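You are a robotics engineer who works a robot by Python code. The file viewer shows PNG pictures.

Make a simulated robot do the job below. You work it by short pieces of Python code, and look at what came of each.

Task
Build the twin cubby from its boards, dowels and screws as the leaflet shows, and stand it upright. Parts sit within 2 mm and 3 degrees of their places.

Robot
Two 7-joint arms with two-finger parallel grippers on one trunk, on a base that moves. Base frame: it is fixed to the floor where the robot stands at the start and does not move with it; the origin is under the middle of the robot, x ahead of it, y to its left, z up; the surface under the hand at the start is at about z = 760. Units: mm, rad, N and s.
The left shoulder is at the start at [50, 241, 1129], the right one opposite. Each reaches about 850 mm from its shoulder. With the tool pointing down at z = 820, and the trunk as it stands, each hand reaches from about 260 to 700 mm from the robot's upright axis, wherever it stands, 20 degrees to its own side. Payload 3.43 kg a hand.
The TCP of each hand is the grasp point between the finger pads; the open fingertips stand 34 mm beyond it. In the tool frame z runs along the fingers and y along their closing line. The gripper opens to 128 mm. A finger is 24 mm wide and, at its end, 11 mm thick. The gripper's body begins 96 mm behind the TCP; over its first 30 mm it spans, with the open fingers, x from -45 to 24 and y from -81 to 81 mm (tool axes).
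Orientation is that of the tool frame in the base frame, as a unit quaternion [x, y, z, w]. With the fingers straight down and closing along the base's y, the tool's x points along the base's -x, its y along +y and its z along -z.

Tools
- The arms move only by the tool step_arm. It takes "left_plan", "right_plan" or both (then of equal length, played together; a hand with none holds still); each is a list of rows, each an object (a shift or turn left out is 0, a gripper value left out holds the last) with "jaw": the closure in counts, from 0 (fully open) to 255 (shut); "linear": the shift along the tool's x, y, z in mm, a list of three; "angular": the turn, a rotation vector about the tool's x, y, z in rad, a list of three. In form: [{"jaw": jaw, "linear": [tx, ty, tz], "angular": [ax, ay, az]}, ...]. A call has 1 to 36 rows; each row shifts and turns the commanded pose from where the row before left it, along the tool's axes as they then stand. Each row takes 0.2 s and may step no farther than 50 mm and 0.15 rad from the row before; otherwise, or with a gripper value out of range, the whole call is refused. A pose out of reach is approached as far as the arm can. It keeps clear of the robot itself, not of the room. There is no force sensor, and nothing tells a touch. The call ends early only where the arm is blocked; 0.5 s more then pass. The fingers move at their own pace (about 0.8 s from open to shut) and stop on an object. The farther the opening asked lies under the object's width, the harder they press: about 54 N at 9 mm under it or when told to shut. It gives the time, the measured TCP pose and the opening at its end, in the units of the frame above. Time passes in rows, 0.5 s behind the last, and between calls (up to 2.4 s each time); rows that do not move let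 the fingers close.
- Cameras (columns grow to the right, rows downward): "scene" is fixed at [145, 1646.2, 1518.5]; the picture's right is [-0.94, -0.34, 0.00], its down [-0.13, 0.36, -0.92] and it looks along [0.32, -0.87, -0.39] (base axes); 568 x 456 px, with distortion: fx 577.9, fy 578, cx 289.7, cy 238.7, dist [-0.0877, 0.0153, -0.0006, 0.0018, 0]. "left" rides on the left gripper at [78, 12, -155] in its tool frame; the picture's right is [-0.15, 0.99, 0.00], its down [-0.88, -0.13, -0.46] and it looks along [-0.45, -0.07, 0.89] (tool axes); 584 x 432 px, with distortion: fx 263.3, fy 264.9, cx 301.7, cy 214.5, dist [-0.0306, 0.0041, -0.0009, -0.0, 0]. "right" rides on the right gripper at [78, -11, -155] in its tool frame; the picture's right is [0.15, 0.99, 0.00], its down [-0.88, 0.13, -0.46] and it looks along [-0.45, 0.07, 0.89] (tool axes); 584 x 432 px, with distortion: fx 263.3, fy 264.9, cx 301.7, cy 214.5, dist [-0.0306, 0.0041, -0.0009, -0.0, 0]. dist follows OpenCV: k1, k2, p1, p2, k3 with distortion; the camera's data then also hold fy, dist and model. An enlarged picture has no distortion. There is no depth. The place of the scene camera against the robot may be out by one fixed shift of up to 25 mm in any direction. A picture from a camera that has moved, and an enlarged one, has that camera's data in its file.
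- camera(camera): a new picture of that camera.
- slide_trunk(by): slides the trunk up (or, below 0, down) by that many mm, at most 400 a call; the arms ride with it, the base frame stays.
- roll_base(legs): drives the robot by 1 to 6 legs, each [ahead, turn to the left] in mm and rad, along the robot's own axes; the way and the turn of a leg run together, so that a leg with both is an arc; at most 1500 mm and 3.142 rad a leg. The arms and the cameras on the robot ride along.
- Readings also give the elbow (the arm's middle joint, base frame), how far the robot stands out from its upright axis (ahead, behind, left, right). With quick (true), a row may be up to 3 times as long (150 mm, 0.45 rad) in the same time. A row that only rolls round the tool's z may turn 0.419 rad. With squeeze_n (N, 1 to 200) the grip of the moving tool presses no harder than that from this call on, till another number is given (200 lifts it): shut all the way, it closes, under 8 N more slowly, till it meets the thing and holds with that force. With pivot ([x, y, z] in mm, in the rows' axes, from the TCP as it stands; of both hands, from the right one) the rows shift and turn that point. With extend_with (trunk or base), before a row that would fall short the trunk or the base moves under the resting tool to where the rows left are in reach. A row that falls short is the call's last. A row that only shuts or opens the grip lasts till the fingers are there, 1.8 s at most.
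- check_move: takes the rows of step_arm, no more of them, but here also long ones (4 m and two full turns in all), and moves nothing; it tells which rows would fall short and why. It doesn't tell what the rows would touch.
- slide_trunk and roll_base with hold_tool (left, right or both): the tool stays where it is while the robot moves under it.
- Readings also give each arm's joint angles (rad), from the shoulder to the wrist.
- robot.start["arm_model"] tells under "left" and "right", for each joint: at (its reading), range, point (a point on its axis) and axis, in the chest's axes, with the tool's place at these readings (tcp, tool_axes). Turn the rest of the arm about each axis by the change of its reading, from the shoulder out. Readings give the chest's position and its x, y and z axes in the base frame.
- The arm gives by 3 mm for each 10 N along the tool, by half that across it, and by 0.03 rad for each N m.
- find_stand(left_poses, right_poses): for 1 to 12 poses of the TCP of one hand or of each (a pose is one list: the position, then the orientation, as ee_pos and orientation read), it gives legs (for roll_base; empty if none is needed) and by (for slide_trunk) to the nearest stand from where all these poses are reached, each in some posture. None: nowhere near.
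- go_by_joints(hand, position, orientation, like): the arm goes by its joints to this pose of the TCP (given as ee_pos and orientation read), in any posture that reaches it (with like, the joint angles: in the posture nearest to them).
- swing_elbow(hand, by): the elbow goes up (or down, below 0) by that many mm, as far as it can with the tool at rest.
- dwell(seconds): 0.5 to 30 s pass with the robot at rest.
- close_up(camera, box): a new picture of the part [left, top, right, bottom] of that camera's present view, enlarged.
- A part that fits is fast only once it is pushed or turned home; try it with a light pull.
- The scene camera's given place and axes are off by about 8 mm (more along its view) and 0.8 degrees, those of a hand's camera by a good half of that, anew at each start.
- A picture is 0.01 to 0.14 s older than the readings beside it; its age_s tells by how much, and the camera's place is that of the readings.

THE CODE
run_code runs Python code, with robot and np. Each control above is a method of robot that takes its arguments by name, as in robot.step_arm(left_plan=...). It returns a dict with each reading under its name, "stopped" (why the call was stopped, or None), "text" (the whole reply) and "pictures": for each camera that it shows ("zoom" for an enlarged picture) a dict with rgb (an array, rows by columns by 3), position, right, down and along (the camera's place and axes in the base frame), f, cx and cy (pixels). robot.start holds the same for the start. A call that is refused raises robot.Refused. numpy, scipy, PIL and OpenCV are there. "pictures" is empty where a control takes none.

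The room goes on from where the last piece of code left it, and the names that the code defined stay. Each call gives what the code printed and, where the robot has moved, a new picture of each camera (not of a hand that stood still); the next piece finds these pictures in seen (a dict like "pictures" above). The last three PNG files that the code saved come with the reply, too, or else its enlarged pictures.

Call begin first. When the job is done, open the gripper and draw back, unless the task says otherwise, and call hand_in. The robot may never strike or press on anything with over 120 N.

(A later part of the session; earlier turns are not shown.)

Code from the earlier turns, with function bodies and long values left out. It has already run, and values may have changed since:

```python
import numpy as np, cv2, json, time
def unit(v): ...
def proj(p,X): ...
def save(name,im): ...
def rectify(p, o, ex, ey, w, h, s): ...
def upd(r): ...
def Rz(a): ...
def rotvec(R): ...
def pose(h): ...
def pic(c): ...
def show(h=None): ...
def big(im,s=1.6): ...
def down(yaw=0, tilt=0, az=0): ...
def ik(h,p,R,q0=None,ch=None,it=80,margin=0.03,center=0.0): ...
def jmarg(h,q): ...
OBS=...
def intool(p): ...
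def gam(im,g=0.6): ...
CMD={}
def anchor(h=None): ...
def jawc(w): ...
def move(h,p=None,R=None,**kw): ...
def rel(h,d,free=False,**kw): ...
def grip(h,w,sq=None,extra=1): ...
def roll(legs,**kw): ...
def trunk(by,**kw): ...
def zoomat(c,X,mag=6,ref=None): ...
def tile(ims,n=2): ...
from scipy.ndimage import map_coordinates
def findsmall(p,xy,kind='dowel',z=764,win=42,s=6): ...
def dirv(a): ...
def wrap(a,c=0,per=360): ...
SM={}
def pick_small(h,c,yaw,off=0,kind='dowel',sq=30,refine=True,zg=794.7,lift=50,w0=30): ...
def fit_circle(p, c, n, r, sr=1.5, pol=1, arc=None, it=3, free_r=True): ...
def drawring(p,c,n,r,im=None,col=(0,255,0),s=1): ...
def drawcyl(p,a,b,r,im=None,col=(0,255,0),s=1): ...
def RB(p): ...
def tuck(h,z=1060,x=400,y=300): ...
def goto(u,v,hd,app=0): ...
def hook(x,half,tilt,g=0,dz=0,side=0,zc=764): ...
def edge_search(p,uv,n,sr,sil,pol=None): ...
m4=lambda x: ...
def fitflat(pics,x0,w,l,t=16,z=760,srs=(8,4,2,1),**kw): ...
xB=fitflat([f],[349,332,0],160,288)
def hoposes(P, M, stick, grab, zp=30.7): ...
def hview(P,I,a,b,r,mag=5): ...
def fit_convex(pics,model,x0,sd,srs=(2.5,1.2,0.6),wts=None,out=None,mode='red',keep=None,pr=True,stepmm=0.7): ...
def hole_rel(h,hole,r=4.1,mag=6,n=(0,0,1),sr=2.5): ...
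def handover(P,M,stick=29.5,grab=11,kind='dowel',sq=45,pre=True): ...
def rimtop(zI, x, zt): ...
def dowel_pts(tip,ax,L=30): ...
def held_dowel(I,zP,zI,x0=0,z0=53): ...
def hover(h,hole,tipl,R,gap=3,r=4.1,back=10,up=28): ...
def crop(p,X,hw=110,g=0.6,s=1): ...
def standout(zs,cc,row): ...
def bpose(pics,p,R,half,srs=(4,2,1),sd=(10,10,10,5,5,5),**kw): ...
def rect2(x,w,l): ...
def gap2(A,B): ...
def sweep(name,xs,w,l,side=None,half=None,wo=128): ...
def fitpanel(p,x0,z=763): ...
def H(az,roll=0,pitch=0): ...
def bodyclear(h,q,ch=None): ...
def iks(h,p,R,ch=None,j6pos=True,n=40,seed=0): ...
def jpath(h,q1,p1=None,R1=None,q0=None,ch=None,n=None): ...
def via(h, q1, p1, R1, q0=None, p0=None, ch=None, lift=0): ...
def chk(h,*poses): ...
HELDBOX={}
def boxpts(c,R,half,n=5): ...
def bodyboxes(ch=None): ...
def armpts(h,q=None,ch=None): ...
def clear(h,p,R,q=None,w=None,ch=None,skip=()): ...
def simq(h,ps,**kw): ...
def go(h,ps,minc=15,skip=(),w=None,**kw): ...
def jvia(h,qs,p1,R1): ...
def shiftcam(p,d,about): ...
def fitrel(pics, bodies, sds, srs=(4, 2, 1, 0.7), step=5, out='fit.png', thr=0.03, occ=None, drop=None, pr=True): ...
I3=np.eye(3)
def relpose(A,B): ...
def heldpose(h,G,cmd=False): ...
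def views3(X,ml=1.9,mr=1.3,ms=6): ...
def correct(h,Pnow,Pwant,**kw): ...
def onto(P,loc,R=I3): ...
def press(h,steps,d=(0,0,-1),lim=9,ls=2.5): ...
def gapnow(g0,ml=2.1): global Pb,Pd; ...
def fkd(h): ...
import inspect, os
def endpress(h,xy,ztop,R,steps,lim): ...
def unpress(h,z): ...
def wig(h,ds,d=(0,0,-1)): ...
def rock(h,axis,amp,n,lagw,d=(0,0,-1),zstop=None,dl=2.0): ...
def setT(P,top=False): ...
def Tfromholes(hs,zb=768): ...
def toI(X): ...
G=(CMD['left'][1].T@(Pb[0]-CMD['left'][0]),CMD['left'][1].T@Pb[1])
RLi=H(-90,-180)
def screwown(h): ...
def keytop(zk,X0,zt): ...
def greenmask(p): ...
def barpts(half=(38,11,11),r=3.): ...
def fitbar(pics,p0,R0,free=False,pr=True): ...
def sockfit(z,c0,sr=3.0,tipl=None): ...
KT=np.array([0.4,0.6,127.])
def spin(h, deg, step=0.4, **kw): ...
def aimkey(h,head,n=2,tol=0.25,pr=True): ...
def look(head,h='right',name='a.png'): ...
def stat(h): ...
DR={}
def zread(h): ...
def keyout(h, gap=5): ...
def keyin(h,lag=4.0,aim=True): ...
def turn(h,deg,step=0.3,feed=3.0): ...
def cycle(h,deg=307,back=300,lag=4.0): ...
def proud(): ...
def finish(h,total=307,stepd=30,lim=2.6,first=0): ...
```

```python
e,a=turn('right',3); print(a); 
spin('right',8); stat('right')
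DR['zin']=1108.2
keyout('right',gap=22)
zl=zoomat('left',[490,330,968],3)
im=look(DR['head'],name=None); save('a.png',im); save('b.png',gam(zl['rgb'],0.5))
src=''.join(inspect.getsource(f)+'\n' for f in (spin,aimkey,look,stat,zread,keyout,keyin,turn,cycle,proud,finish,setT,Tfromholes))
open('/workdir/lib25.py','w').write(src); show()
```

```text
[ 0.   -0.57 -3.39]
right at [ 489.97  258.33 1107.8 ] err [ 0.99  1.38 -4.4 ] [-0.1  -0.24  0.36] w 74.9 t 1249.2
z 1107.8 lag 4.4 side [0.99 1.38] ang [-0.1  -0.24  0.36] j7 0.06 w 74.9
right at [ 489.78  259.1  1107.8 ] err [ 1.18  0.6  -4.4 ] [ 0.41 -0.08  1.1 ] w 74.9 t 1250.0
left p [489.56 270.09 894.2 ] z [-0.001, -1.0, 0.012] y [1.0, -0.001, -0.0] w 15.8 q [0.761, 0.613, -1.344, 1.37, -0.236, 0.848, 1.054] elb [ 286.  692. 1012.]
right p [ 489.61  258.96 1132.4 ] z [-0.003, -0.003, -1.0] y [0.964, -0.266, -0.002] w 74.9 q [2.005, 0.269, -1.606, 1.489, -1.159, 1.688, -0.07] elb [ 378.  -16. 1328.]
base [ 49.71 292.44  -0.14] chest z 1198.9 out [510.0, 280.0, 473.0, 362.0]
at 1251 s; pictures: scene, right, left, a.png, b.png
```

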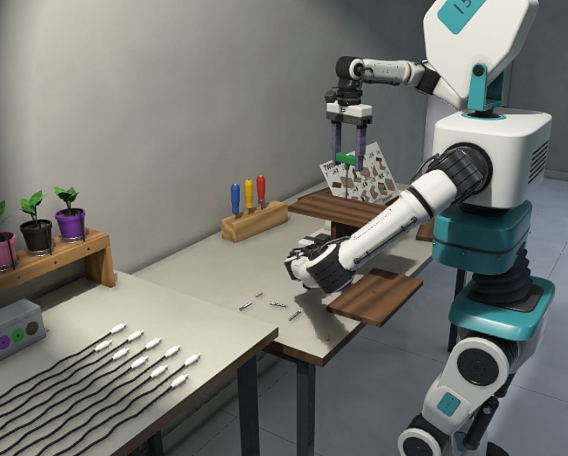

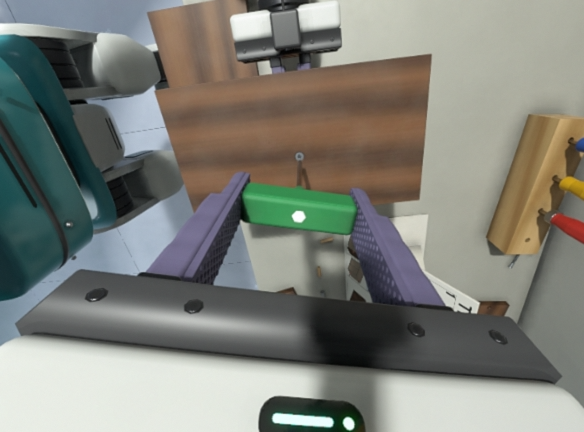

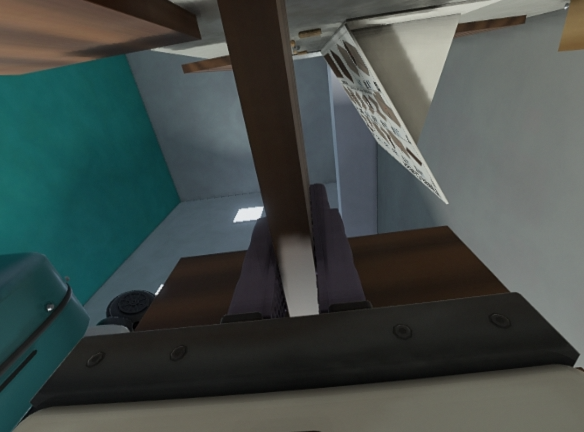

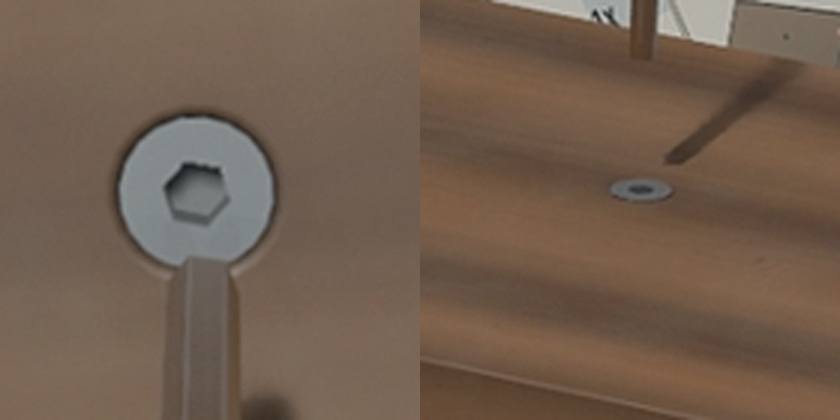

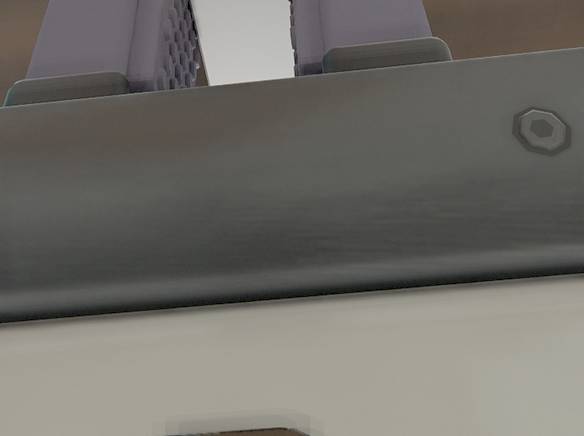

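```python
hk=np.array([323.7,-169,776.])
def parkkey(h,hk,yaw,zrel=814-776):
    R=down(yaw); move(h,hk-R@KT+[0,0,14]-R[:,0]*3,R,ls=20,verbose=False); upd(robot.dwell(seconds=0.6))
    z=zoomat(h,hk,6); c,r,q=fit_circle(z,hk,[0,0,1],5.4,3); p,Rt=z['tool']; print('hole',c,'r %.2f q %.2f'%(r,q))
    save('park.png',drawring(z,c,[0,0,1],r,gam(z['rgb'],0.7)))
    if q<0.4 or abs(r-5.3)>0.8: raise RuntimeError('hole not found')
    d=c-(p+Rt@KT); d[2]=0; rel(h,d+[0,0,-10],ls=6,verbose=False)
    o=press(h,[9,8,8],lim=2.5,ls=3)
    if o[-1][1]>2.5: raise RuntimeError('key does not enter')
    move(h,[*CMD[h][0][:2],hk[2]+zrel+3],None,ls=15,free=False,verbose=False); press(h,[3],lim=3)
    grip(h,105,extra=2); rel(h,[0,0,70],ls=20,free=True,verbose=False); return c
rel('right',[0,0,35],free=True,verbose=False)
go('right',[([440,130,1165],down(0)),([400,30,1150],down(-60)),([340,-140,1030],down(-90)),([324,-169,950],down(-90))])
hk=parkkey('right',hk,-90.5); HELDBOX['right']=[]; OBS['key']=([324,-169,750],I3,[40,14,68])
OBS.pop('bottom'); OBS.pop('div')
anchor('left')
go('left',[([490,272,915],RLi),([590,310,968],RLi)]+[([590,310,968],H(-90,r)) for r in (-135,-90,-45,0)]+[([594,309,860],H(-90))],as_=0.1,ls=25,minc=-2)
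```

```text
sim ikerr 0.0 clear 44 held-side1 margin 0.17 min|j6| 1.46 end q [ 1.32  1.85 -1.42  2.2  -1.57  1.46  1.93]
right at [ 319.98 -169.1   949.9 ] err [4.02 0.1  0.1 ] [ 0.02 -0.16  0.33] w 74.9 t 1258.4
hole [ 323.81 -169.15  776.  ] r 5.43 q 1.00
at 896.7 lag -0.7 side [ 0.18 -0.22  0.  ] ang [-0.15  0.12  0.18] w 74.9
at 890.0 lag 0.6 side [ 0.62 -1.14  0.  ] ang [-0.15  0.12  0.18] w 74.9
at 880.8 lag -0.6 side [-0.28 -0.03  0.  ] ang [-0.15  0.12  0.18] w 74.9
at 816.1 lag 2.1 side [-0.82 -0.37  0.  ] ang [-0.06  0.05  0.01] w 74.9
right grip 104.8
sim ikerr 0.0 clear 10 held-table margin 0.48 min|j6| 0.80 end q [ 0.79  0.21 -0.81  0.52 -0.75  1.4  -2.  ]
left at [594.44 309.21 859.4 ] err [-0.44 -0.21  0.6 ] [-0.57 -0.07 -0.16] w 15.8 t 1277.5
at 1278 s; pictures: scene, right, left, park.png
```

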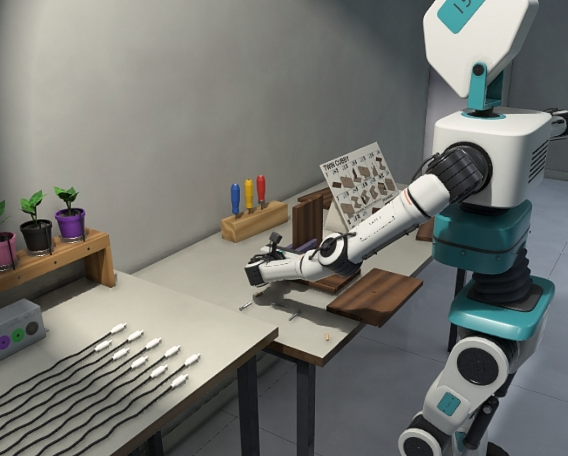

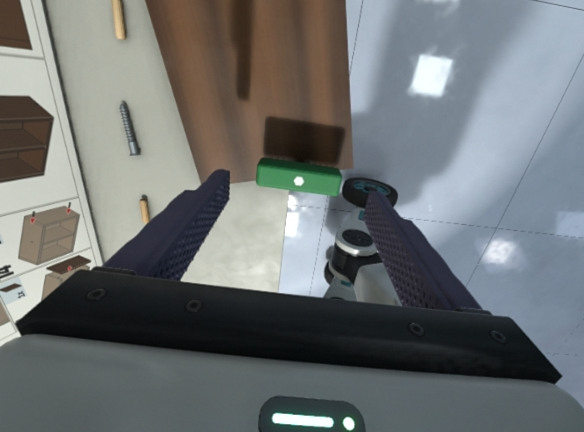

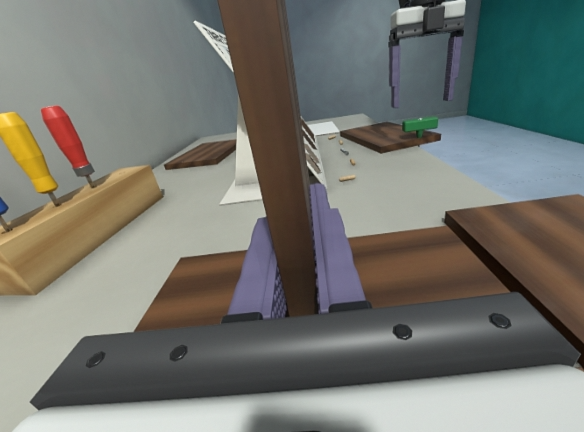

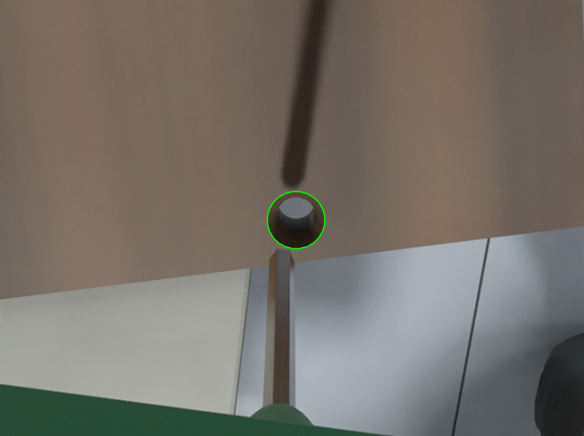

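```python
o=press('left',[6,3,2],lim=1.5)
Pb=heldpose('left',G); print(Pb[0],np.degrees(rotvec(Pb[1]))); Pb=(np.r_[Pb[0][:2],768],Rz(90))
grip('left',56,extra=2); HELDBOX['left']=[]; setT(Pb); anchor('left')
p=CMD['left'][0]
go('left',[(p+[0,0,50],H(-90)),(p+[0,112,70],H(-90))],skip=('div','bottom'),minc=10,ls=25)
zl=zoomat('left',onto(Pb,[64,0,10])[0],5); save('a.png',gam(zl['rgb'],0.6))
go('left',[([520,490,930],down(-90,70,-90)),([480,520,900],down(-80,20,-80))])
rel('right',[60,60,120],free=True)
trunk(-70)
go('left',[([400,570,870],down(-65))],jaw=jawc(60))
z=zoomat('left',[356,580,764],2); c,a,im=findsmall(z,[356,580],'dowel'); SM['d8']=(c,a); save('b.png',im)
```

```text
at 853.7 lag 0.2 side [-2.27 -0.28  0.  ] ang [-0.08 -0.01 -0.02] w 15.8
at 850.4 lag -0.1 side [-0.81 -1.56  0.  ] ang [-0.13 -0.07 -0.09] w 15.8
at 849.8 lag 1.3 side [-1.86 -0.28  0.  ] ang [-0.37  0.01 -0.2 ] w 15.8
[596.18 305.95 767.92] [ 0.73 -0.47 90.32]
left grip 55.8
sim ikerr 0.0 clear 60 arm-table margin 0.50 min|j6| 1.31 end q [ 0.78  0.48 -0.75  0.74 -0.7   1.5  -1.84]
left at [593.59 421.06 920.1 ] err [ 1.58  0.12 -1.4 ] [-0.21  0.26 -0.11] w 55.8 t 1283.1
sim ikerr 0.0 clear 39 div margin 0.58 min|j6| 1.29 end q [ 1.    1.09 -1.13  1.93 -1.63  1.3  -0.64]
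left at [480.27 521.9  898.4 ] err [-0.27 -1.9   1.6 ] [0.25 0.27 0.19] w 55.8 t 1285.6
right at [ 383.2  -107.38 1002.8 ] err [-0.13 -2.15  1.1 ] [ 0.06 -0.09  0.12] w 104.8 t 1286.9
chest 1131.5 None
sim ikerr 0.0 clear 47 table margin 0.28 min|j6| 1.66 end q [ 1.12  1.19 -1.15  2.24 -1.71  1.66 -0.13]
left at [401.14 568.39 868.9 ] err [-1.14  1.61  1.1 ] [-0.31 -0.11 -0.17] w 60.8 t 1289.7
dowel [357.55 581.64] ang 124.2 len 32.1 wid 7.7
at 1290 s; pictures: scene, right, left, a.png, b.png
```

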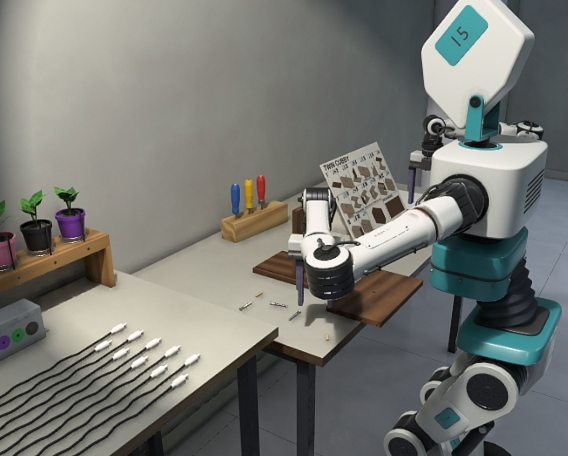

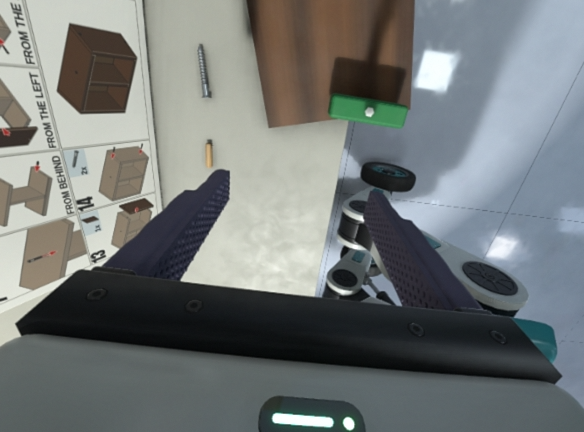

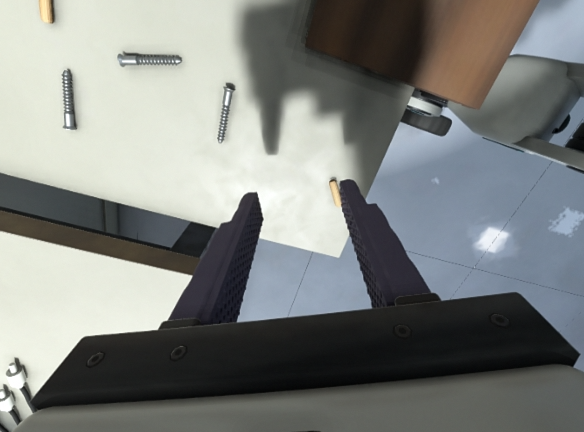

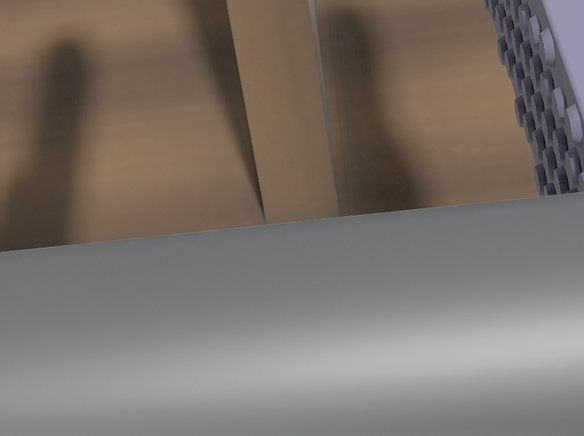

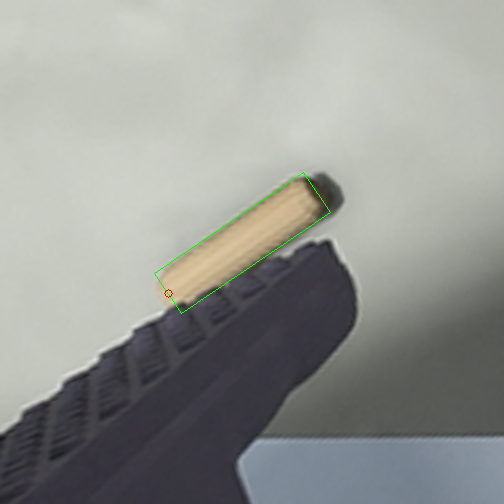

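```python
c,a=SM['d8']; yw=wrap(a,-60,180)
simq('left',[(np.r_[c,835]-dirv(yw)*14,down(yw)),(np.r_[c,795]-dirv(yw)*14,down(yw))],skip=('table',))
pick_small('left',c,yw,off=14); SM.pop('d8')
def dohand(P,M,kind='dowel',stick=29.5):
    I='right' if P=='left' else 'left'; HP,HI=hoposes(P,M,stick,11,29.5)
    go(I,[(HI[0]-HI[1][:,2]*110,HI[1])],jaw=jawc(26),verbose=False,w=26)
    p=CMD[P][0]; q=HP[0]-HP[1][:,2]*40
    go(P,[([p[0],p[1],max(p[2],q[2]-30)],CMD[P][1]),(q,HP[1])],verbose=False)
    return handover(P,M,stick,11,kind)
zP,zI=dohand('left',[400,0,900])
x,ims=held_dowel('right',zP,zI); print(x); save('a.png',tile(ims+[crop(zI,zI['tool'][0]+zI['tool'][1]@[0,0,45],140,0.7)]))
```

```text
sim ikerr 0.0 clear 91 table2 margin 0.13 min|j6| 1.43 end q [ 0.83  1.35 -1.18  2.34 -1.92  1.43  0.01]
dowel [357.69 580.7 ] ang 125.4 len 31.4 wid 8.2
left at [349.26 593.76 794.  ] err [ 0.32 -1.66  0.7 ] [-0.07  0.15  0.09] w 29.7 t 1292.3
left grip 6.2
width after lift 6.2
sim ikerr 0.0 clear 104 key margin 0.46 min|j6| 1.10 end q [ 1.38  1.02 -1.24  2.05 -1.15  1.1   0.94]
sim ikerr 0.0 clear 77 div margin 0.10 min|j6| 1.10 end q [ 1.06  0.94 -1.08  2.05 -1.37  1.1  -0.62]
right grip 6.2
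left grip 26.0
cfit [ 0.39 54.93 -0.13] n [19] inl 0.79
x by own camera -1.65
[ 0.39 54.93 -0.13]
at 1309 s; pictures: scene, right, left, find.png, a.png
```

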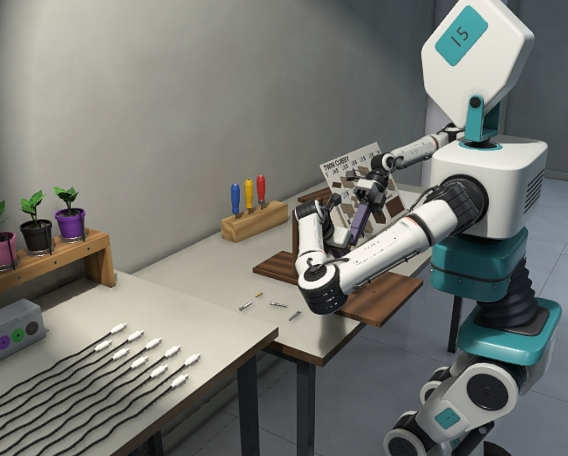

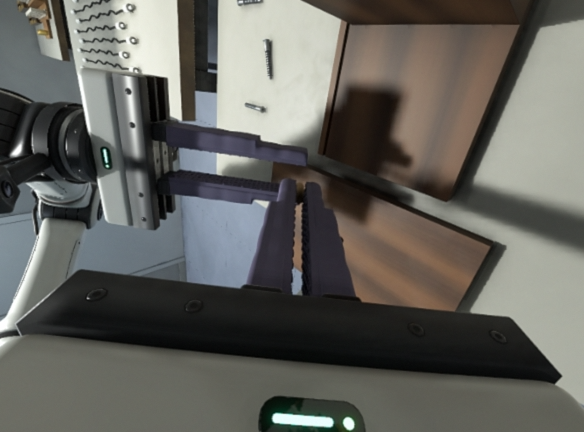

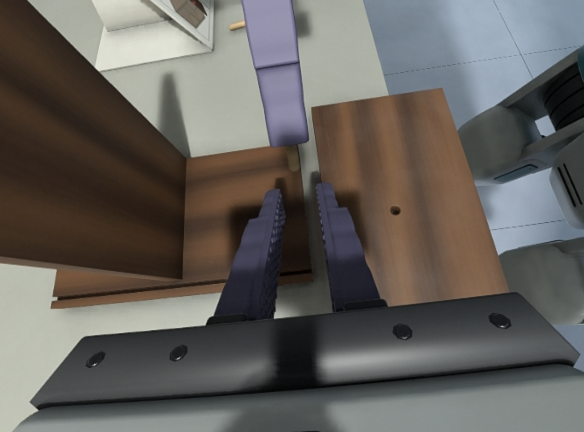

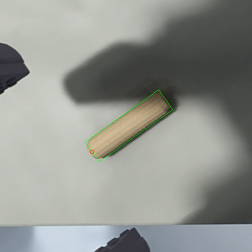

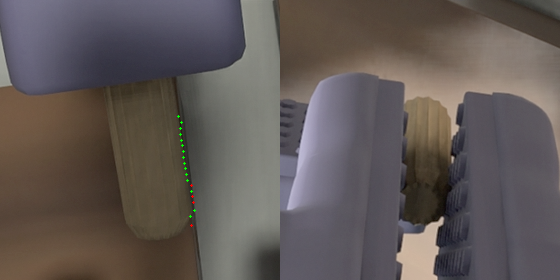

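```python
src='''
def held_dowel2(I,zP,zI):
    pI,RI=zI['tool']; s=10
    im=rectify(zP,pI+RI@[-12,0,30],RI[:,0],RI[:,2],24,32,s); f=cv2.GaussianBlur(im.astype(np.float32),(0,0),1.5)+5
    F=np.log(f); F=np.dstack([F.mean(2)*0.5,(F[...,0]-F[...,1])*4,(F[...,1]-F[...,2])*3])
    def samp(Q): return np.stack([map_coordinates(F[...,k],[(Q[...,1]-30)*s,(Q[...,0]+12)*s],order=1,mode='nearest') for k in range(3)],-1)
    def edge(Q,n): return np.minimum(np.linalg.norm(samp(Q+0.35*n)-samp(Q-0.35*n),axis=-1),0.35).mean()
    zz=np.arange(39,49.1,0.5); best=(-1,)
    for x in np.arange(-5,5.01,0.1):
        for t in np.arange(-4,4.1,1.0):
            xs=x+(zz-52)*np.tan(np.radians(t)); sc=sum(edge(np.c_[xs+k*3.95,zz],np.array([1.,0])) for k in(-1,1))-0.002*t*t
            if sc>best[0]: best=(sc,x,t)
    sc,x,t=best; zs=np.arange(48,59,0.1); e=[edge(np.c_[x+np.linspace(-2.2,2.2,9),np.full(9,z)],np.array([0,1.])) for z in zs]
    v=unit(RI.T@(zP['position']-pI)-[0,0,52]); zt=zs[int(np.argmax(e))]-2.8*abs(v[2]/v[1])
    xo=rimtop(zI,x,zt-0.9); print('dowel by other camera x %.2f z %.2f tilt %.0f (score %.2f); own camera x %.2f'%(x,zt,t,sc,xo))
    im=gam(im,0.6)
    for k in(-1,1): cv2.line(im,(int((x+k*4-(18)*np.tan(np.radians(t))+12)*s),40),(int((x+k*4+12)*s),220),(0,255,0),1)
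    cv2.line(im,(int((x-3+12)*s),int((zt-30)*s)),(int((x+3+12)*s),int((zt-30)*s)),(255,0,0),1)
    xx=0.7*xo+0.3*x if abs(xo-x)<1.6 else x
    im2=drawring(intool(zI),[xx,0.1,zt-2.4],[0,0,1],4,gam(zI['rgb'],0.7)); u=proj(intool(zI),[0,0,45]).astype(int)
    return np.array([xx,0.1,zt]),t,tile([im,im2[max(0,u[1]-160):u[1]+160,max(0,u[0]-120):u[0]+120]])
'''
open('/workdir/lib26.py','w').write(src+inspect.getsource(dohand)+inspect.getsource(parkkey)); exec(src)
tipl,t,im=held_dowel2('right',zP,zI); print(tipl); save('a.png',big(im,1.8))
```

```text
dowel by other camera x 0.30 z 54.36 tilt 0 (score 0.70); own camera x -1.74
[ 0.3   0.1  54.36]
at 1309 s; pictures: a.png
```

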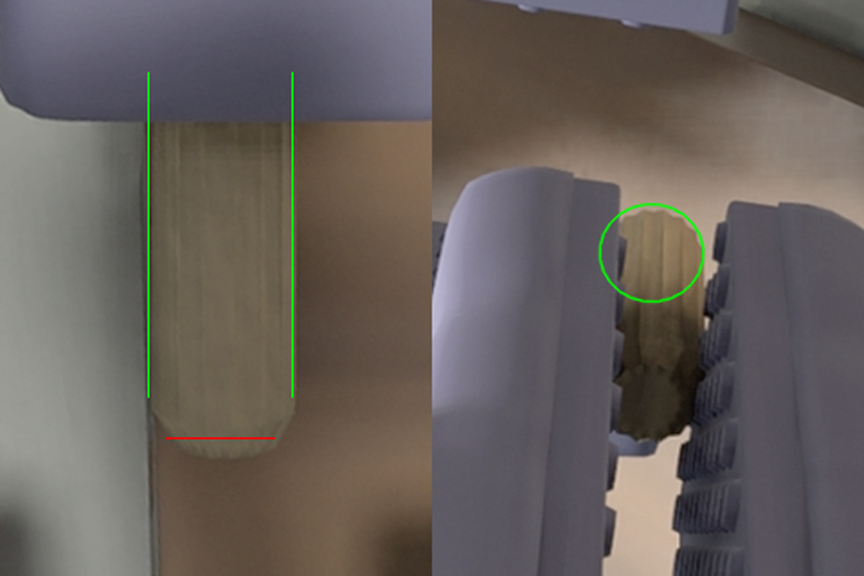

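```python
tipl=np.array([-0.1,0.3,54.0])
go('left',[([450,430,900],CMD['left'][1]),([470,520,900],down(-90))])
go('right',[([450,200,1000],down(0,25,90)),([480,200,1075],down(0))])
roll([[50,0]])
R0=down(0)
hole=onto(Pb,[-50,0,216])[0]
go('right',[(hole-R0@tipl+[-10,0,40],R0)])
cF=hover('right',hole,tipl,R0)
look(cF+[0,0,3])
```

```text
sim ikerr 0.0 clear 44 other hand margin 0.32 min|j6| 1.15 end q [ 1.4   0.92 -1.35  1.97 -1.63  1.69 -0.53]
left at [470.39 519.38 900.7 ] err [-0.39  0.62 -0.7 ] [0.03 0.41 0.08] w 26.0 t 1311.2
sim ikerr 0.0 clear 95 div margin 0.31 min|j6| 1.25 end q [ 2.05  0.45 -1.62  1.63 -1.13  1.7   1.2 ]
right at [ 481.88  199.81 1076.4 ] err [-1.88  0.19 -1.4 ] [-0.23 -0.03 -0.05] w 6.2 t 1313.1
base [100.31 291.51  -0.31] None
sim ikerr 0.0 clear 60 div margin 0.33 min|j6| 1.68 end q [ 2.06  0.19 -1.71  1.26 -1.1   1.68  1.05]
right at [ 585.15  257.   1078.7 ] err [ 1.12 -0.75 -0.7 ] [ 0.04 -0.34  0.06] w 6.2 t 1316.1
hole [596.02 254.52 984.  ] r 4.07 q 1.00 tool-cmd [ 0.71  0.06 -0.08]
at 1319 s; pictures: scene, right, left, a.png
```

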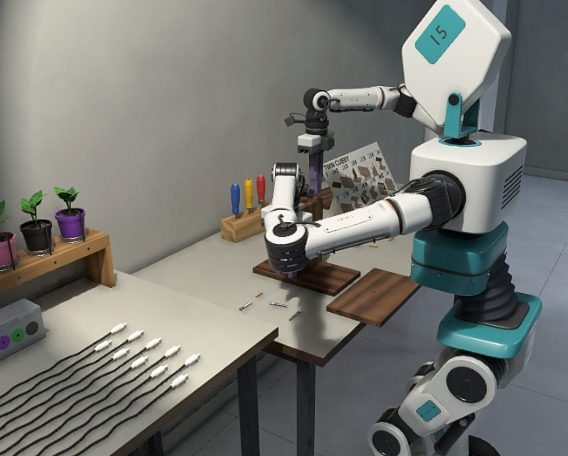

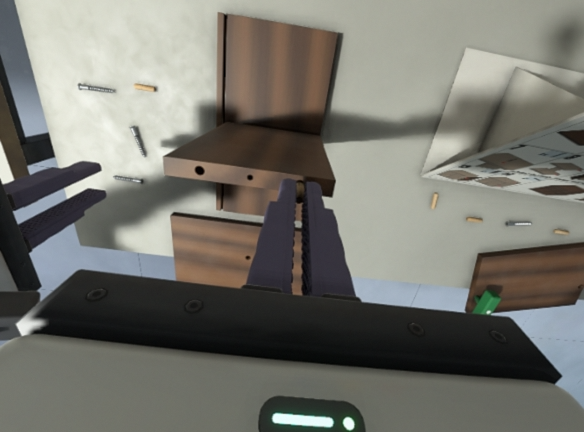

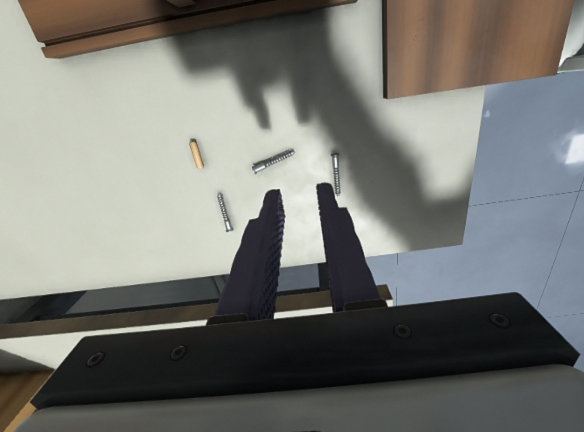

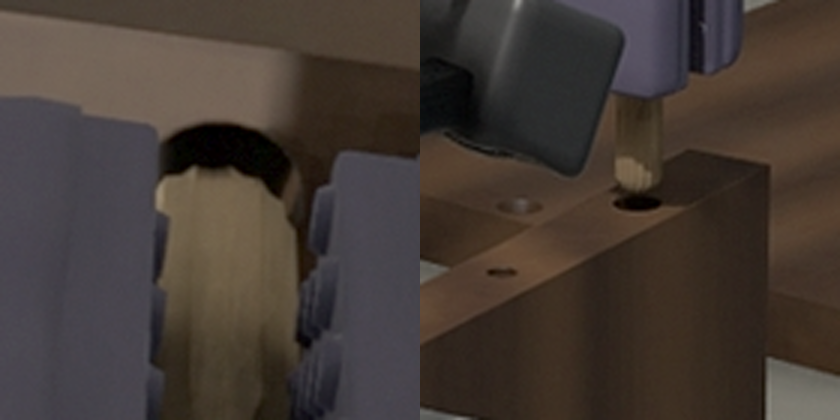

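```python
o=press('right',[5,4,3],lim=3)
i1=look(cF+[0,0,8],name=None)
grip('right',26,extra=2); rel('right',[0,0,24],ls=12,verbose=False); grip('right',0,200,1)
def pushdowel(h,c,out,lim,steps=None,fo=5.5):
    R=CMD[h][1]; zt=c[2]+out+34
    move(h,np.r_[c[:2],CMD[h][0][2]]+R[:,1]*fo,None,verbose=False,free=False)
    for k in range(25):
        z=pose(h)[0][2]; lag=z-CMD[h][0][2]
        if z<zt+0.4 or lag>lim: break
        s=float(np.clip(min(z-zt,lim+1.5-lag),1.5,4)); press(h,[s],lim=99)
    print('stands out',pose(h)[0][2]-34-c[2])
pushdowel('right',cF,10,18)
i2=look(cF+[0,0,8],name=None); save('a.png',tile([i1,i2],1))
```

```text
at 1035.1 lag -0.9 side [ 1.03 -0.87  0.  ] ang [0.   0.   0.06] w 6.2
at 1034.6 lag 2.6 side [ 0.03 -1.02  0.  ] ang [-0.01  0.11  0.06] w 6.2
at 1033.8 lag 4.8 side [ 1.39 -0.67  0.  ] ang [-0.14  0.21  0.06] w 6.2
right grip 26.1
right grip 0.0
at 1048.7 lag -0.3 side [0.47 0.42 0.  ] ang [-0.14  0.21  0.06] w 0.0
at 1044.1 lag -0.9 side [-0.42 -1.36  0.  ] ang [-0.03  0.23  0.06] w 0.0
at 1043.2 lag 2.2 side [ 0.88 -0.4   0.  ] ang [-0.16  0.33  0.06] w 0.0
at 1041.0 lag 4.0 side [ 0.16 -0.8   0.  ] ang [-0.16  0.33 -0.05] w 0.0
at 1039.0 lag 6.0 side [ 0.86 -0.31  0.  ] ang [-0.17  0.44 -0.05] w 0.0
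at 1038.4 lag 9.4 side [ 0.57 -0.38  0.  ] ang [-0.31  0.65 -0.05] w 0.0
at 1035.9 lag 10.9 side [ 0.13 -0.29  0.  ] ang [-0.43  0.64  0.06] w 0.0
at 1034.8 lag 13.8 side [ 0.38 -0.43  0.  ] ang [-0.54  0.63 -0.05] w 0.0
at 1033.8 lag 16.8 side [ 1.23 -1.35  0.  ] ang [-0.54  0.63 -0.05] w 0.0
at 1031.7 lag 17.4 side [-0.62 -0.58  0.  ] ang [-0.55  0.74 -0.05] w 0.0
at 1031.4 lag 19.2 side [-0.62 -0.58  0.  ] ang [-0.55  0.74 -0.05] w 0.0
stands out 13.400000000000091
at 1332 s; pictures: scene, right, a.png
```

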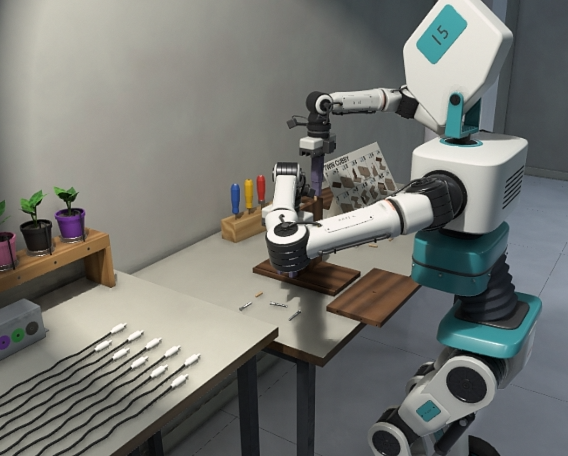

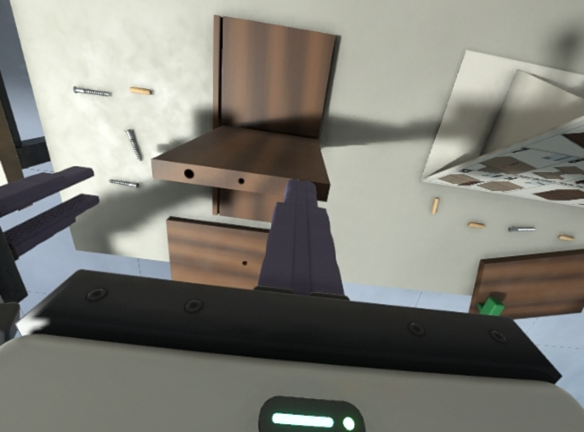

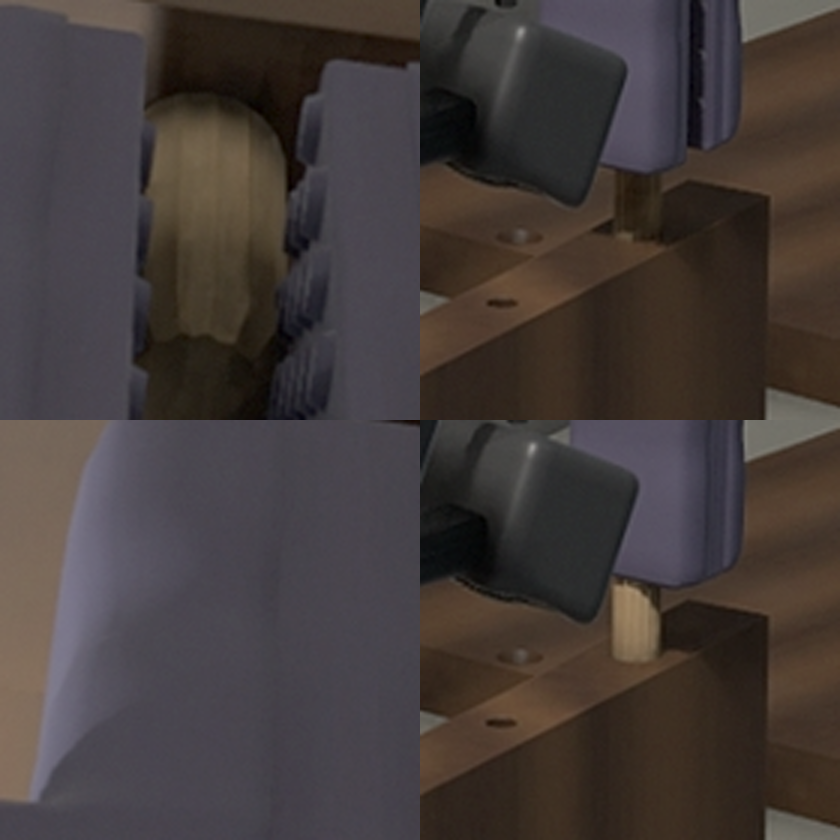

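```python
def pushmore(h,c,out,lim):
    zt=c[2]+out+34
    for k in range(25):
        z=pose(h)[0][2]; lag=z-CMD[h][0][2]
        if z<zt+0.4 or lag>lim: break
        s=float(np.clip(min(2*(z-zt),lim+1.0-lag),1.5,4)); press(h,[s],lim=99)
    print('stands out',pose(h)[0][2]-34-c[2])
pushmore('right',cF,10,25.5)
unpress('right',1042); anchor('right'); rel('right',[-25,0,25],free=True,verbose=False)
s=zoomat('scene',cF,6); im=gam(s['rgb'],0.7); im=drawcyl(s,cF,cF+[0,0,7.6],4,im); im=drawring(s,cF+[0,0,10],[0,0,1],2.8,im,(255,0,0))
u=proj(s,cF).astype(int); save('a.png',big(im[u[1]-60:u[1]+40,u[0]-60:u[0]+60],6))
```

```text
at 1030.2 lag 22.0 side [ 0.86 -0.72  0.  ] ang [-0.81  0.94 -0.05] w 0.0
at 1028.3 lag 24.1 side [0.78 0.4  0.  ] ang [-0.71  1.07 -0.05] w 0.0
stands out 10.299999999999955
at 1335 s; pictures: scene, right, a.png
```

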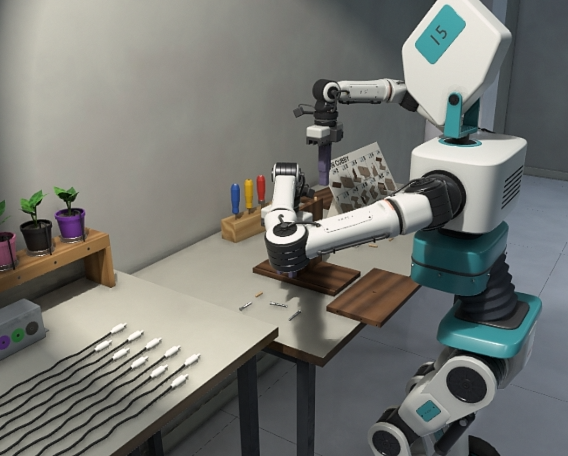

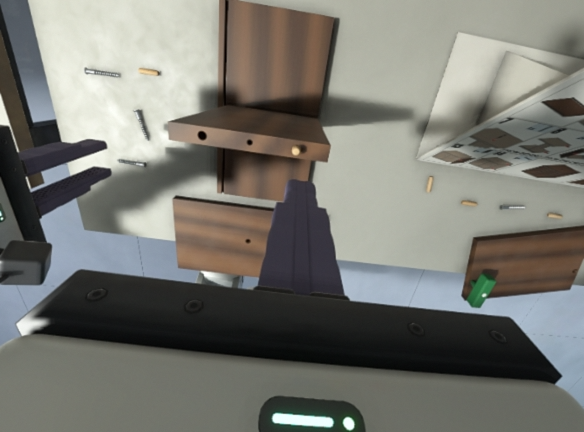

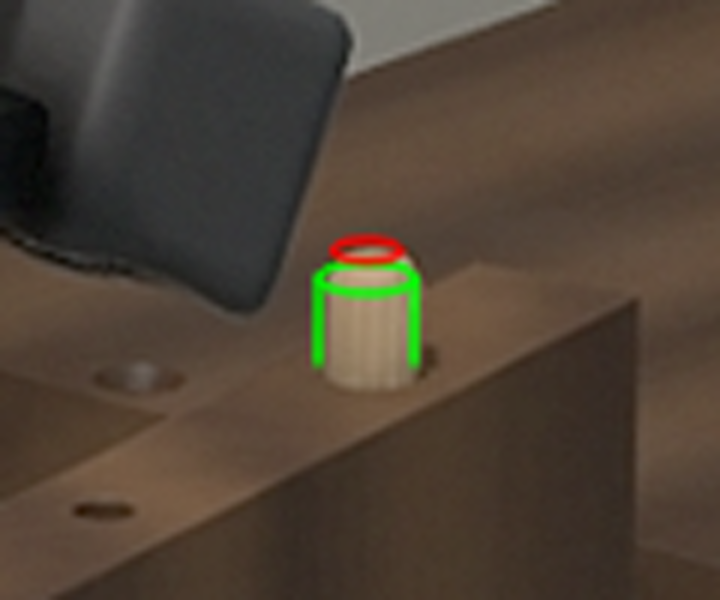

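```python
go('right',[([480,190,1060],down(0))],verbose=False)
c,a=SM['d5']; yw=wrap(a,-90,180)
go('left',[([600,520,880],down(-90)),(np.r_[c,835]-dirv(yw)*14,down(yw))],jaw=jawc(50),w=50)
pick_small('left',c,yw,off=14); SM.pop('d5')
go('left',[([600,525,880],down(-90)),([480,510,900],down(-90))],verbose=False)
zP,zI=dohand('left',[355,0,900])
tipl,t,im=held_dowel2('right',zP,zI); print(tipl); save('a.png',big(im,1.8))
```

```text
sim ikerr 0.0 clear 57 div margin 0.40 min|j6| 1.61 end q [ 2.12  0.54 -1.68  1.87 -1.07  1.61  1.31]
sim ikerr 0.0 clear 35 div margin 0.36 min|j6| 1.52 end q [ 1.4   0.67 -1.5   1.45 -1.7   1.52 -0.79]
left at [631.29 509.62 835.2 ] err [ 0.81  0.14 -0.2 ] [ 0.11 -0.23  0.13] w 50.2 t 1337.9
dowel [632.18 495.34] ang 89.7 len 31.2 wid 7.7
left at [632.65 508.73 794.  ] err [-0.4   0.61  0.7 ] [-0.5   0.1  -0.21] w 30.0 t 1340.1
left grip 6.2
width after lift 6.2
sim ikerr 0.0 clear 45 div margin 0.34 min|j6| 1.63 end q [ 1.49  0.98 -1.46  2.14 -1.59  1.63 -0.41]
sim ikerr 0.0 clear 107 div margin 0.29 min|j6| 0.98 end q [ 1.55  1.14 -1.44  2.22 -1.1   0.98  0.98]
sim ikerr 0.0 clear 71 div margin 0.25 min|j6| 1.01 end q [ 1.1   1.03 -1.16  2.22 -1.39  1.01 -0.53]
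right grip 6.1
left grip 26.1
dowel by other camera x 0.30 z 53.84 tilt 0 (score 0.70); own camera x 0.81
[ 0.66  0.1  53.84]
at 1359 s; pictures: scene, right, left, find.png, a.png
```

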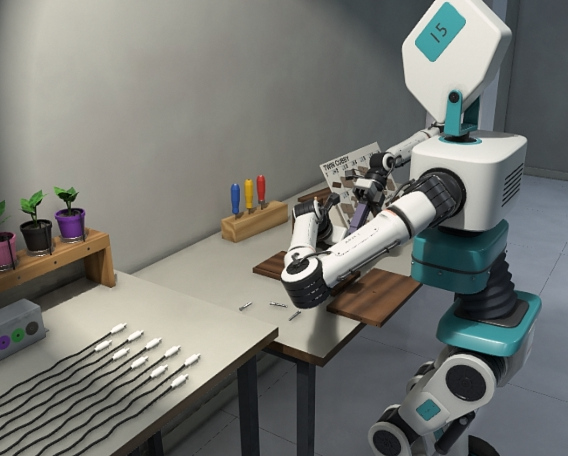

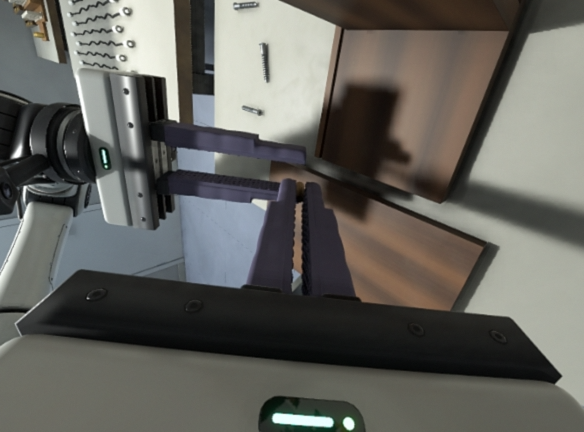

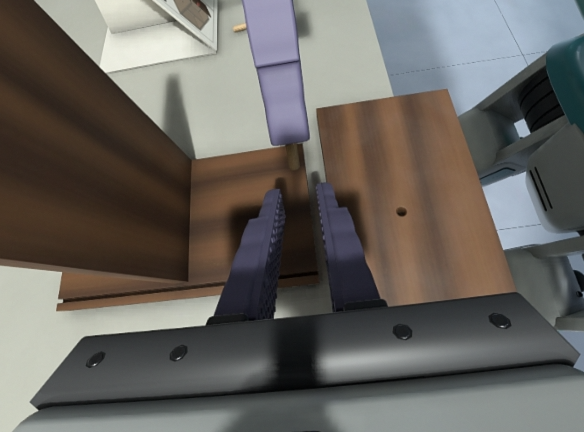

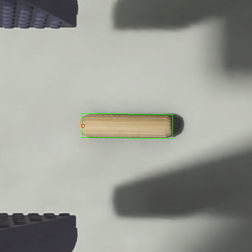

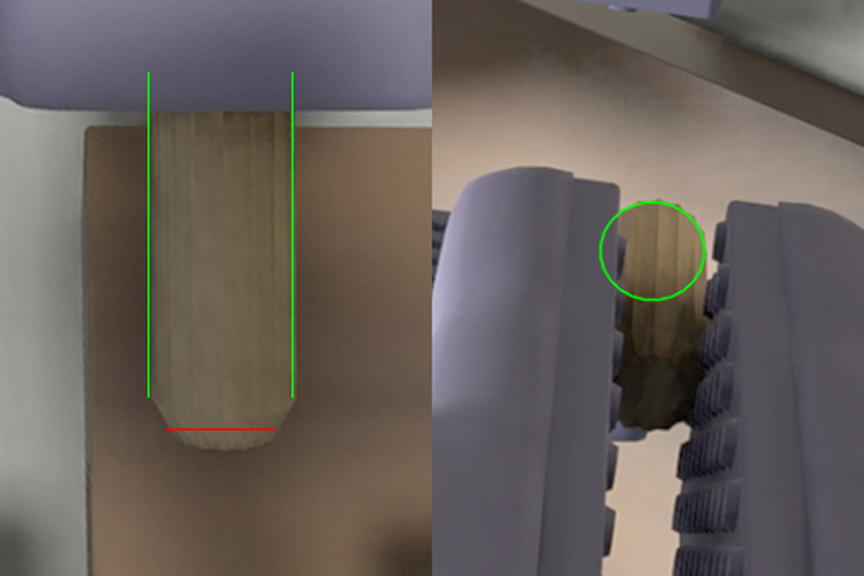

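```python
tipl=np.array([0.8,0.3,53.8])
go('left',[([455,430,900],CMD['left'][1]),([440,560,900],down(-90))],verbose=False)
hole=cF+[0,84,0]
go('right',[([455,200,1000],down(0,25,90)),([500,260,1085],down(0)),(hole-R0@tipl+[-10,0,40],R0)],verbose=False)
cR=hover('right',hole,tipl,R0)
i1=look(cR+[0,0,3],name=None)
o=press('right',[5,4,3],lim=3)
i2=look(cR+[0,0,3],name=None); save('a.png',tile([i1,i2],1))
```

```text
sim ikerr 0.0 clear 37 other hand margin 0.23 min|j6| 1.04 end q [ 1.2   1.19 -1.16  2.29 -1.63  1.71 -0.5 ]
sim ikerr 0.0 clear 60 div margin 0.31 min|j6| 1.22 end q [ 2.01 -0.07 -1.67  1.01 -1.13  1.7   1.08]
hole [595.28 339.46 984.  ] r 4.09 q 1.00 tool-cmd [ 0.32  0.27 -0.14]
at 1035.5 lag -0.3 side [-0.54  0.91  0.  ] ang [0.23 0.03 0.06] w 6.1
at 1032.6 lag 0.8 side [-0.13  1.33  0.  ] ang [0.21 0.14 0.18] w 6.1
at 1032.8 lag 4.0 side [-0.35  0.55  0.  ] ang [0.2  0.26 0.06] w 6.1
at 1370 s; pictures: scene, right, left, a.png
```

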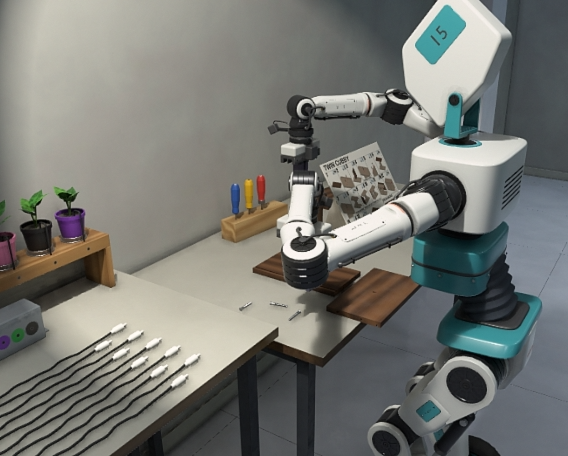

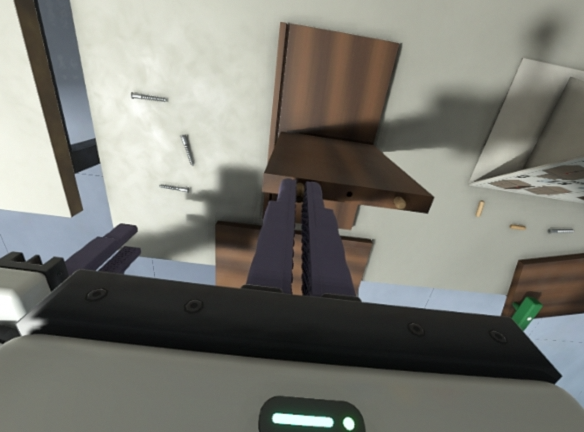

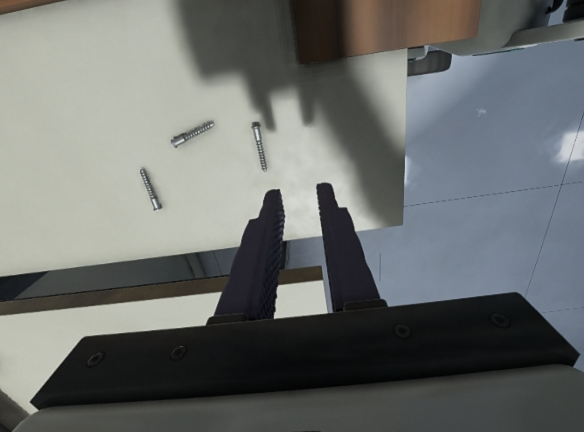

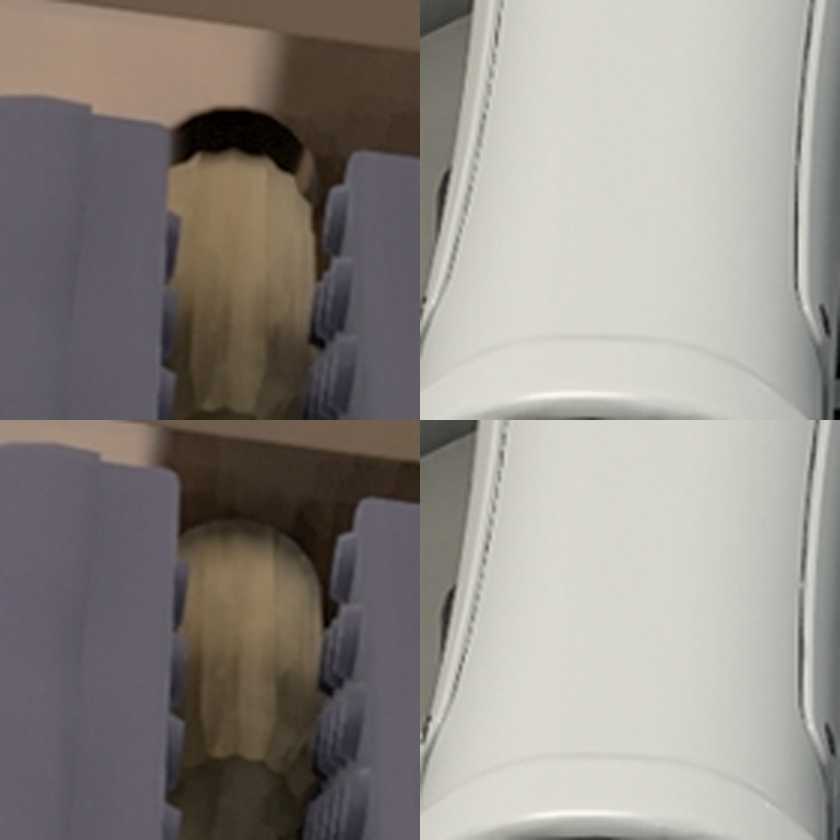

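```python
grip('right',26,extra=2); rel('right',[0,0,25],ls=12,verbose=False); grip('right',0,200,1)
pushdowel('right',cR,10,18); pushmore('right',cR,10,25.5)
unpress('right',1042); anchor('right'); rel('right',[-30,-40,30],free=True,verbose=False)
z=zoomat('right',(cF+cR)/2,2.5); im=gam(z['rgb'],0.7)
for c in (cF,cR): im=drawring(z,c+[0,0,10],[0,0,1],2.8,im,(255,0,0))
save('a.png',big(im,1.5))
p0=pic('right'); xB=fitflat([p0],xB,160,288,out='fit.png',occ=[OBS['div']]); print(xB)
open('/workdir/lib27.py','w').write(inspect.getsource(pushdowel)+inspect.getsource(pushmore))
def chat(u,v,hd,z=1130): return (np.array([u,v,z],float),Rz(hd))
qs=np.array([0.8,0.7,-1.3,1.5,-0.3,0.8,-0.3]); res=[]
for hd in (0,20,35,50):
  for u in range(-400,1,80):
    for v in range(-150,301,75):
        ch=chat(u,v,hd); q=qs.copy(); pc,Rc=ch
        p1=np.array([285,294,768.]); p0_=pc*[1,1,0]+Rc@[450,0,900]; ok=True; m6=9
        for k in np.linspace(0,1,7):
            q,e,_=ik('left',p0_+(p1-p0_)*k,H((hd-90)*(1-k),-90),q,ch,it=25,center=0.03); m6=min(m6,q[5]); ok&=e<1
        if ok and q[3]>0.7: res.append((round(min(m6,jmarg('left',q).min()+0.2),2),hd,u,v,round(bodyclear('left',q,ch)),q.round(2).tolist()))
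for r in sorted(res,reverse=True)[:14]: print(r)
```

```text
right grip 26.2
right grip 0.1
at 1048.6 lag -1.2 side [-0.63 -0.7   0.  ] ang [0.21 0.14 0.06] w 0.1
at 1045.2 lag -0.6 side [-0.97 -0.99  0.  ] ang [0.2  0.26 0.06] w 0.1
at 1041.1 lag -0.7 side [-1.02 -0.8   0.  ] ang [0.2  0.26 0.06] w 0.1
at 1040.9 lag 3.1 side [-0.65 -0.6   0.  ] ang [0.06 0.47 0.18] w 0.1
at 1040.3 lag 6.5 side [-0.17  0.35  0.  ] ang [-0.07  0.57  0.06] w 0.1
at 1039.0 lag 9.2 side [-1.09 -0.51  0.  ] ang [-0.19  0.55  0.18] w 0.1
at 1036.2 lag 10.4 side [-0.44  1.41  0.  ] ang [-0.3   0.54  0.29] w 0.1
at 1034.5 lag 12.7 side [-0.36 -0.53  0.  ] ang [-0.34  0.88  0.29] w 0.1
at 1033.4 lag 15.6 side [-0.46 -0.55  0.  ] ang [-0.47  0.98  0.29] w 0.1
at 1031.8 lag 17.9 side [-0.12 -0.26  0.  ] ang [-0.57  0.85  0.18] w 0.1
at 1031.6 lag 19.3 side [-0.22 -0.28  0.  ] ang [-0.57  0.85  0.18] w 0.1
stands out 13.599999999999909
at 1028.1 lag 19.8 side [-0.97 -0.17  0.  ] ang [-0.95  1.15  0.18] w 0.1
stands out 10.099999999999909
fit [347.63 322.96   0.14  -0.12] n 72 inl 0.79 sd [1.2  0.9  0.44 2.31]
[347.63 322.96   0.14]
(np.float64(0.53), 0, -80, -150, 187, [-0.8, 0.64, 0.15, 1.75, 0.64, 0.58, -1.55])
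(np.float64(0.5), 20, 0, -150, 167, [-0.56, 0.75, -0.12, 1.75, 0.38, 0.51, -1.37])
(np.float64(0.45), 50, -160, -150, 85, [0.58, 0.12, -0.85, 0.87, -0.3, 0.45, -0.8])
(np.float64(0.41), 50, 0, -150, 144, [0.25, 0.56, -0.78, 1.44, -0.2, 0.41, -0.82])
(np.float64(0.41), 35, 0, -150, 148, [-0.13, 0.7, -0.45, 1.63, 0.05, 0.41, -1.07])
(np.float64(0.41), 0, -80, -75, 109, [-0.77, 0.36, 0.15, 1.88, 0.32, 0.42, -1.5])
(np.float64(0.41), 0, -160, -150, 178, [-0.53, 0.61, 0.1, 1.65, 0.52, 0.41, -1.47])
(np.float64(0.4), 35, -240, -150, 100, [0.56, 0.18, -0.65, 0.85, -0.22, 0.4, -0.9])
(np.float64(0.39), 50, -80, -150, 122, [0.41, 0.36, -0.84, 1.22, -0.27, 0.39, -0.78])
(np.float64(0.39), 20, -320, -150, 124, [0.55, 0.27, -0.47, 0.79, -0.12, 0.4, -1.0])
(np.float64(0.39), 0, -400, -150, 174, [0.42, 0.5, -0.26, 0.82, 0.13, 0.39, -1.13])
(np.float64(0.38), 20, 0, -75, 106, [-0.62, 0.52, -0.11, 1.88, 0.15, 0.4, -1.36])
(np.float64(0.36), 20, -80, -150, 160, [-0.28, 0.64, -0.21, 1.64, 0.19, 0.36, -1.22])
(np.float64(0.34), 0, 0, 0, 41, [-0.99, 0.14, 0.08, 1.99, 0.13, 0.56, -1.54])
at 1383 s; pictures: scene, right, a.png, fit.png
```

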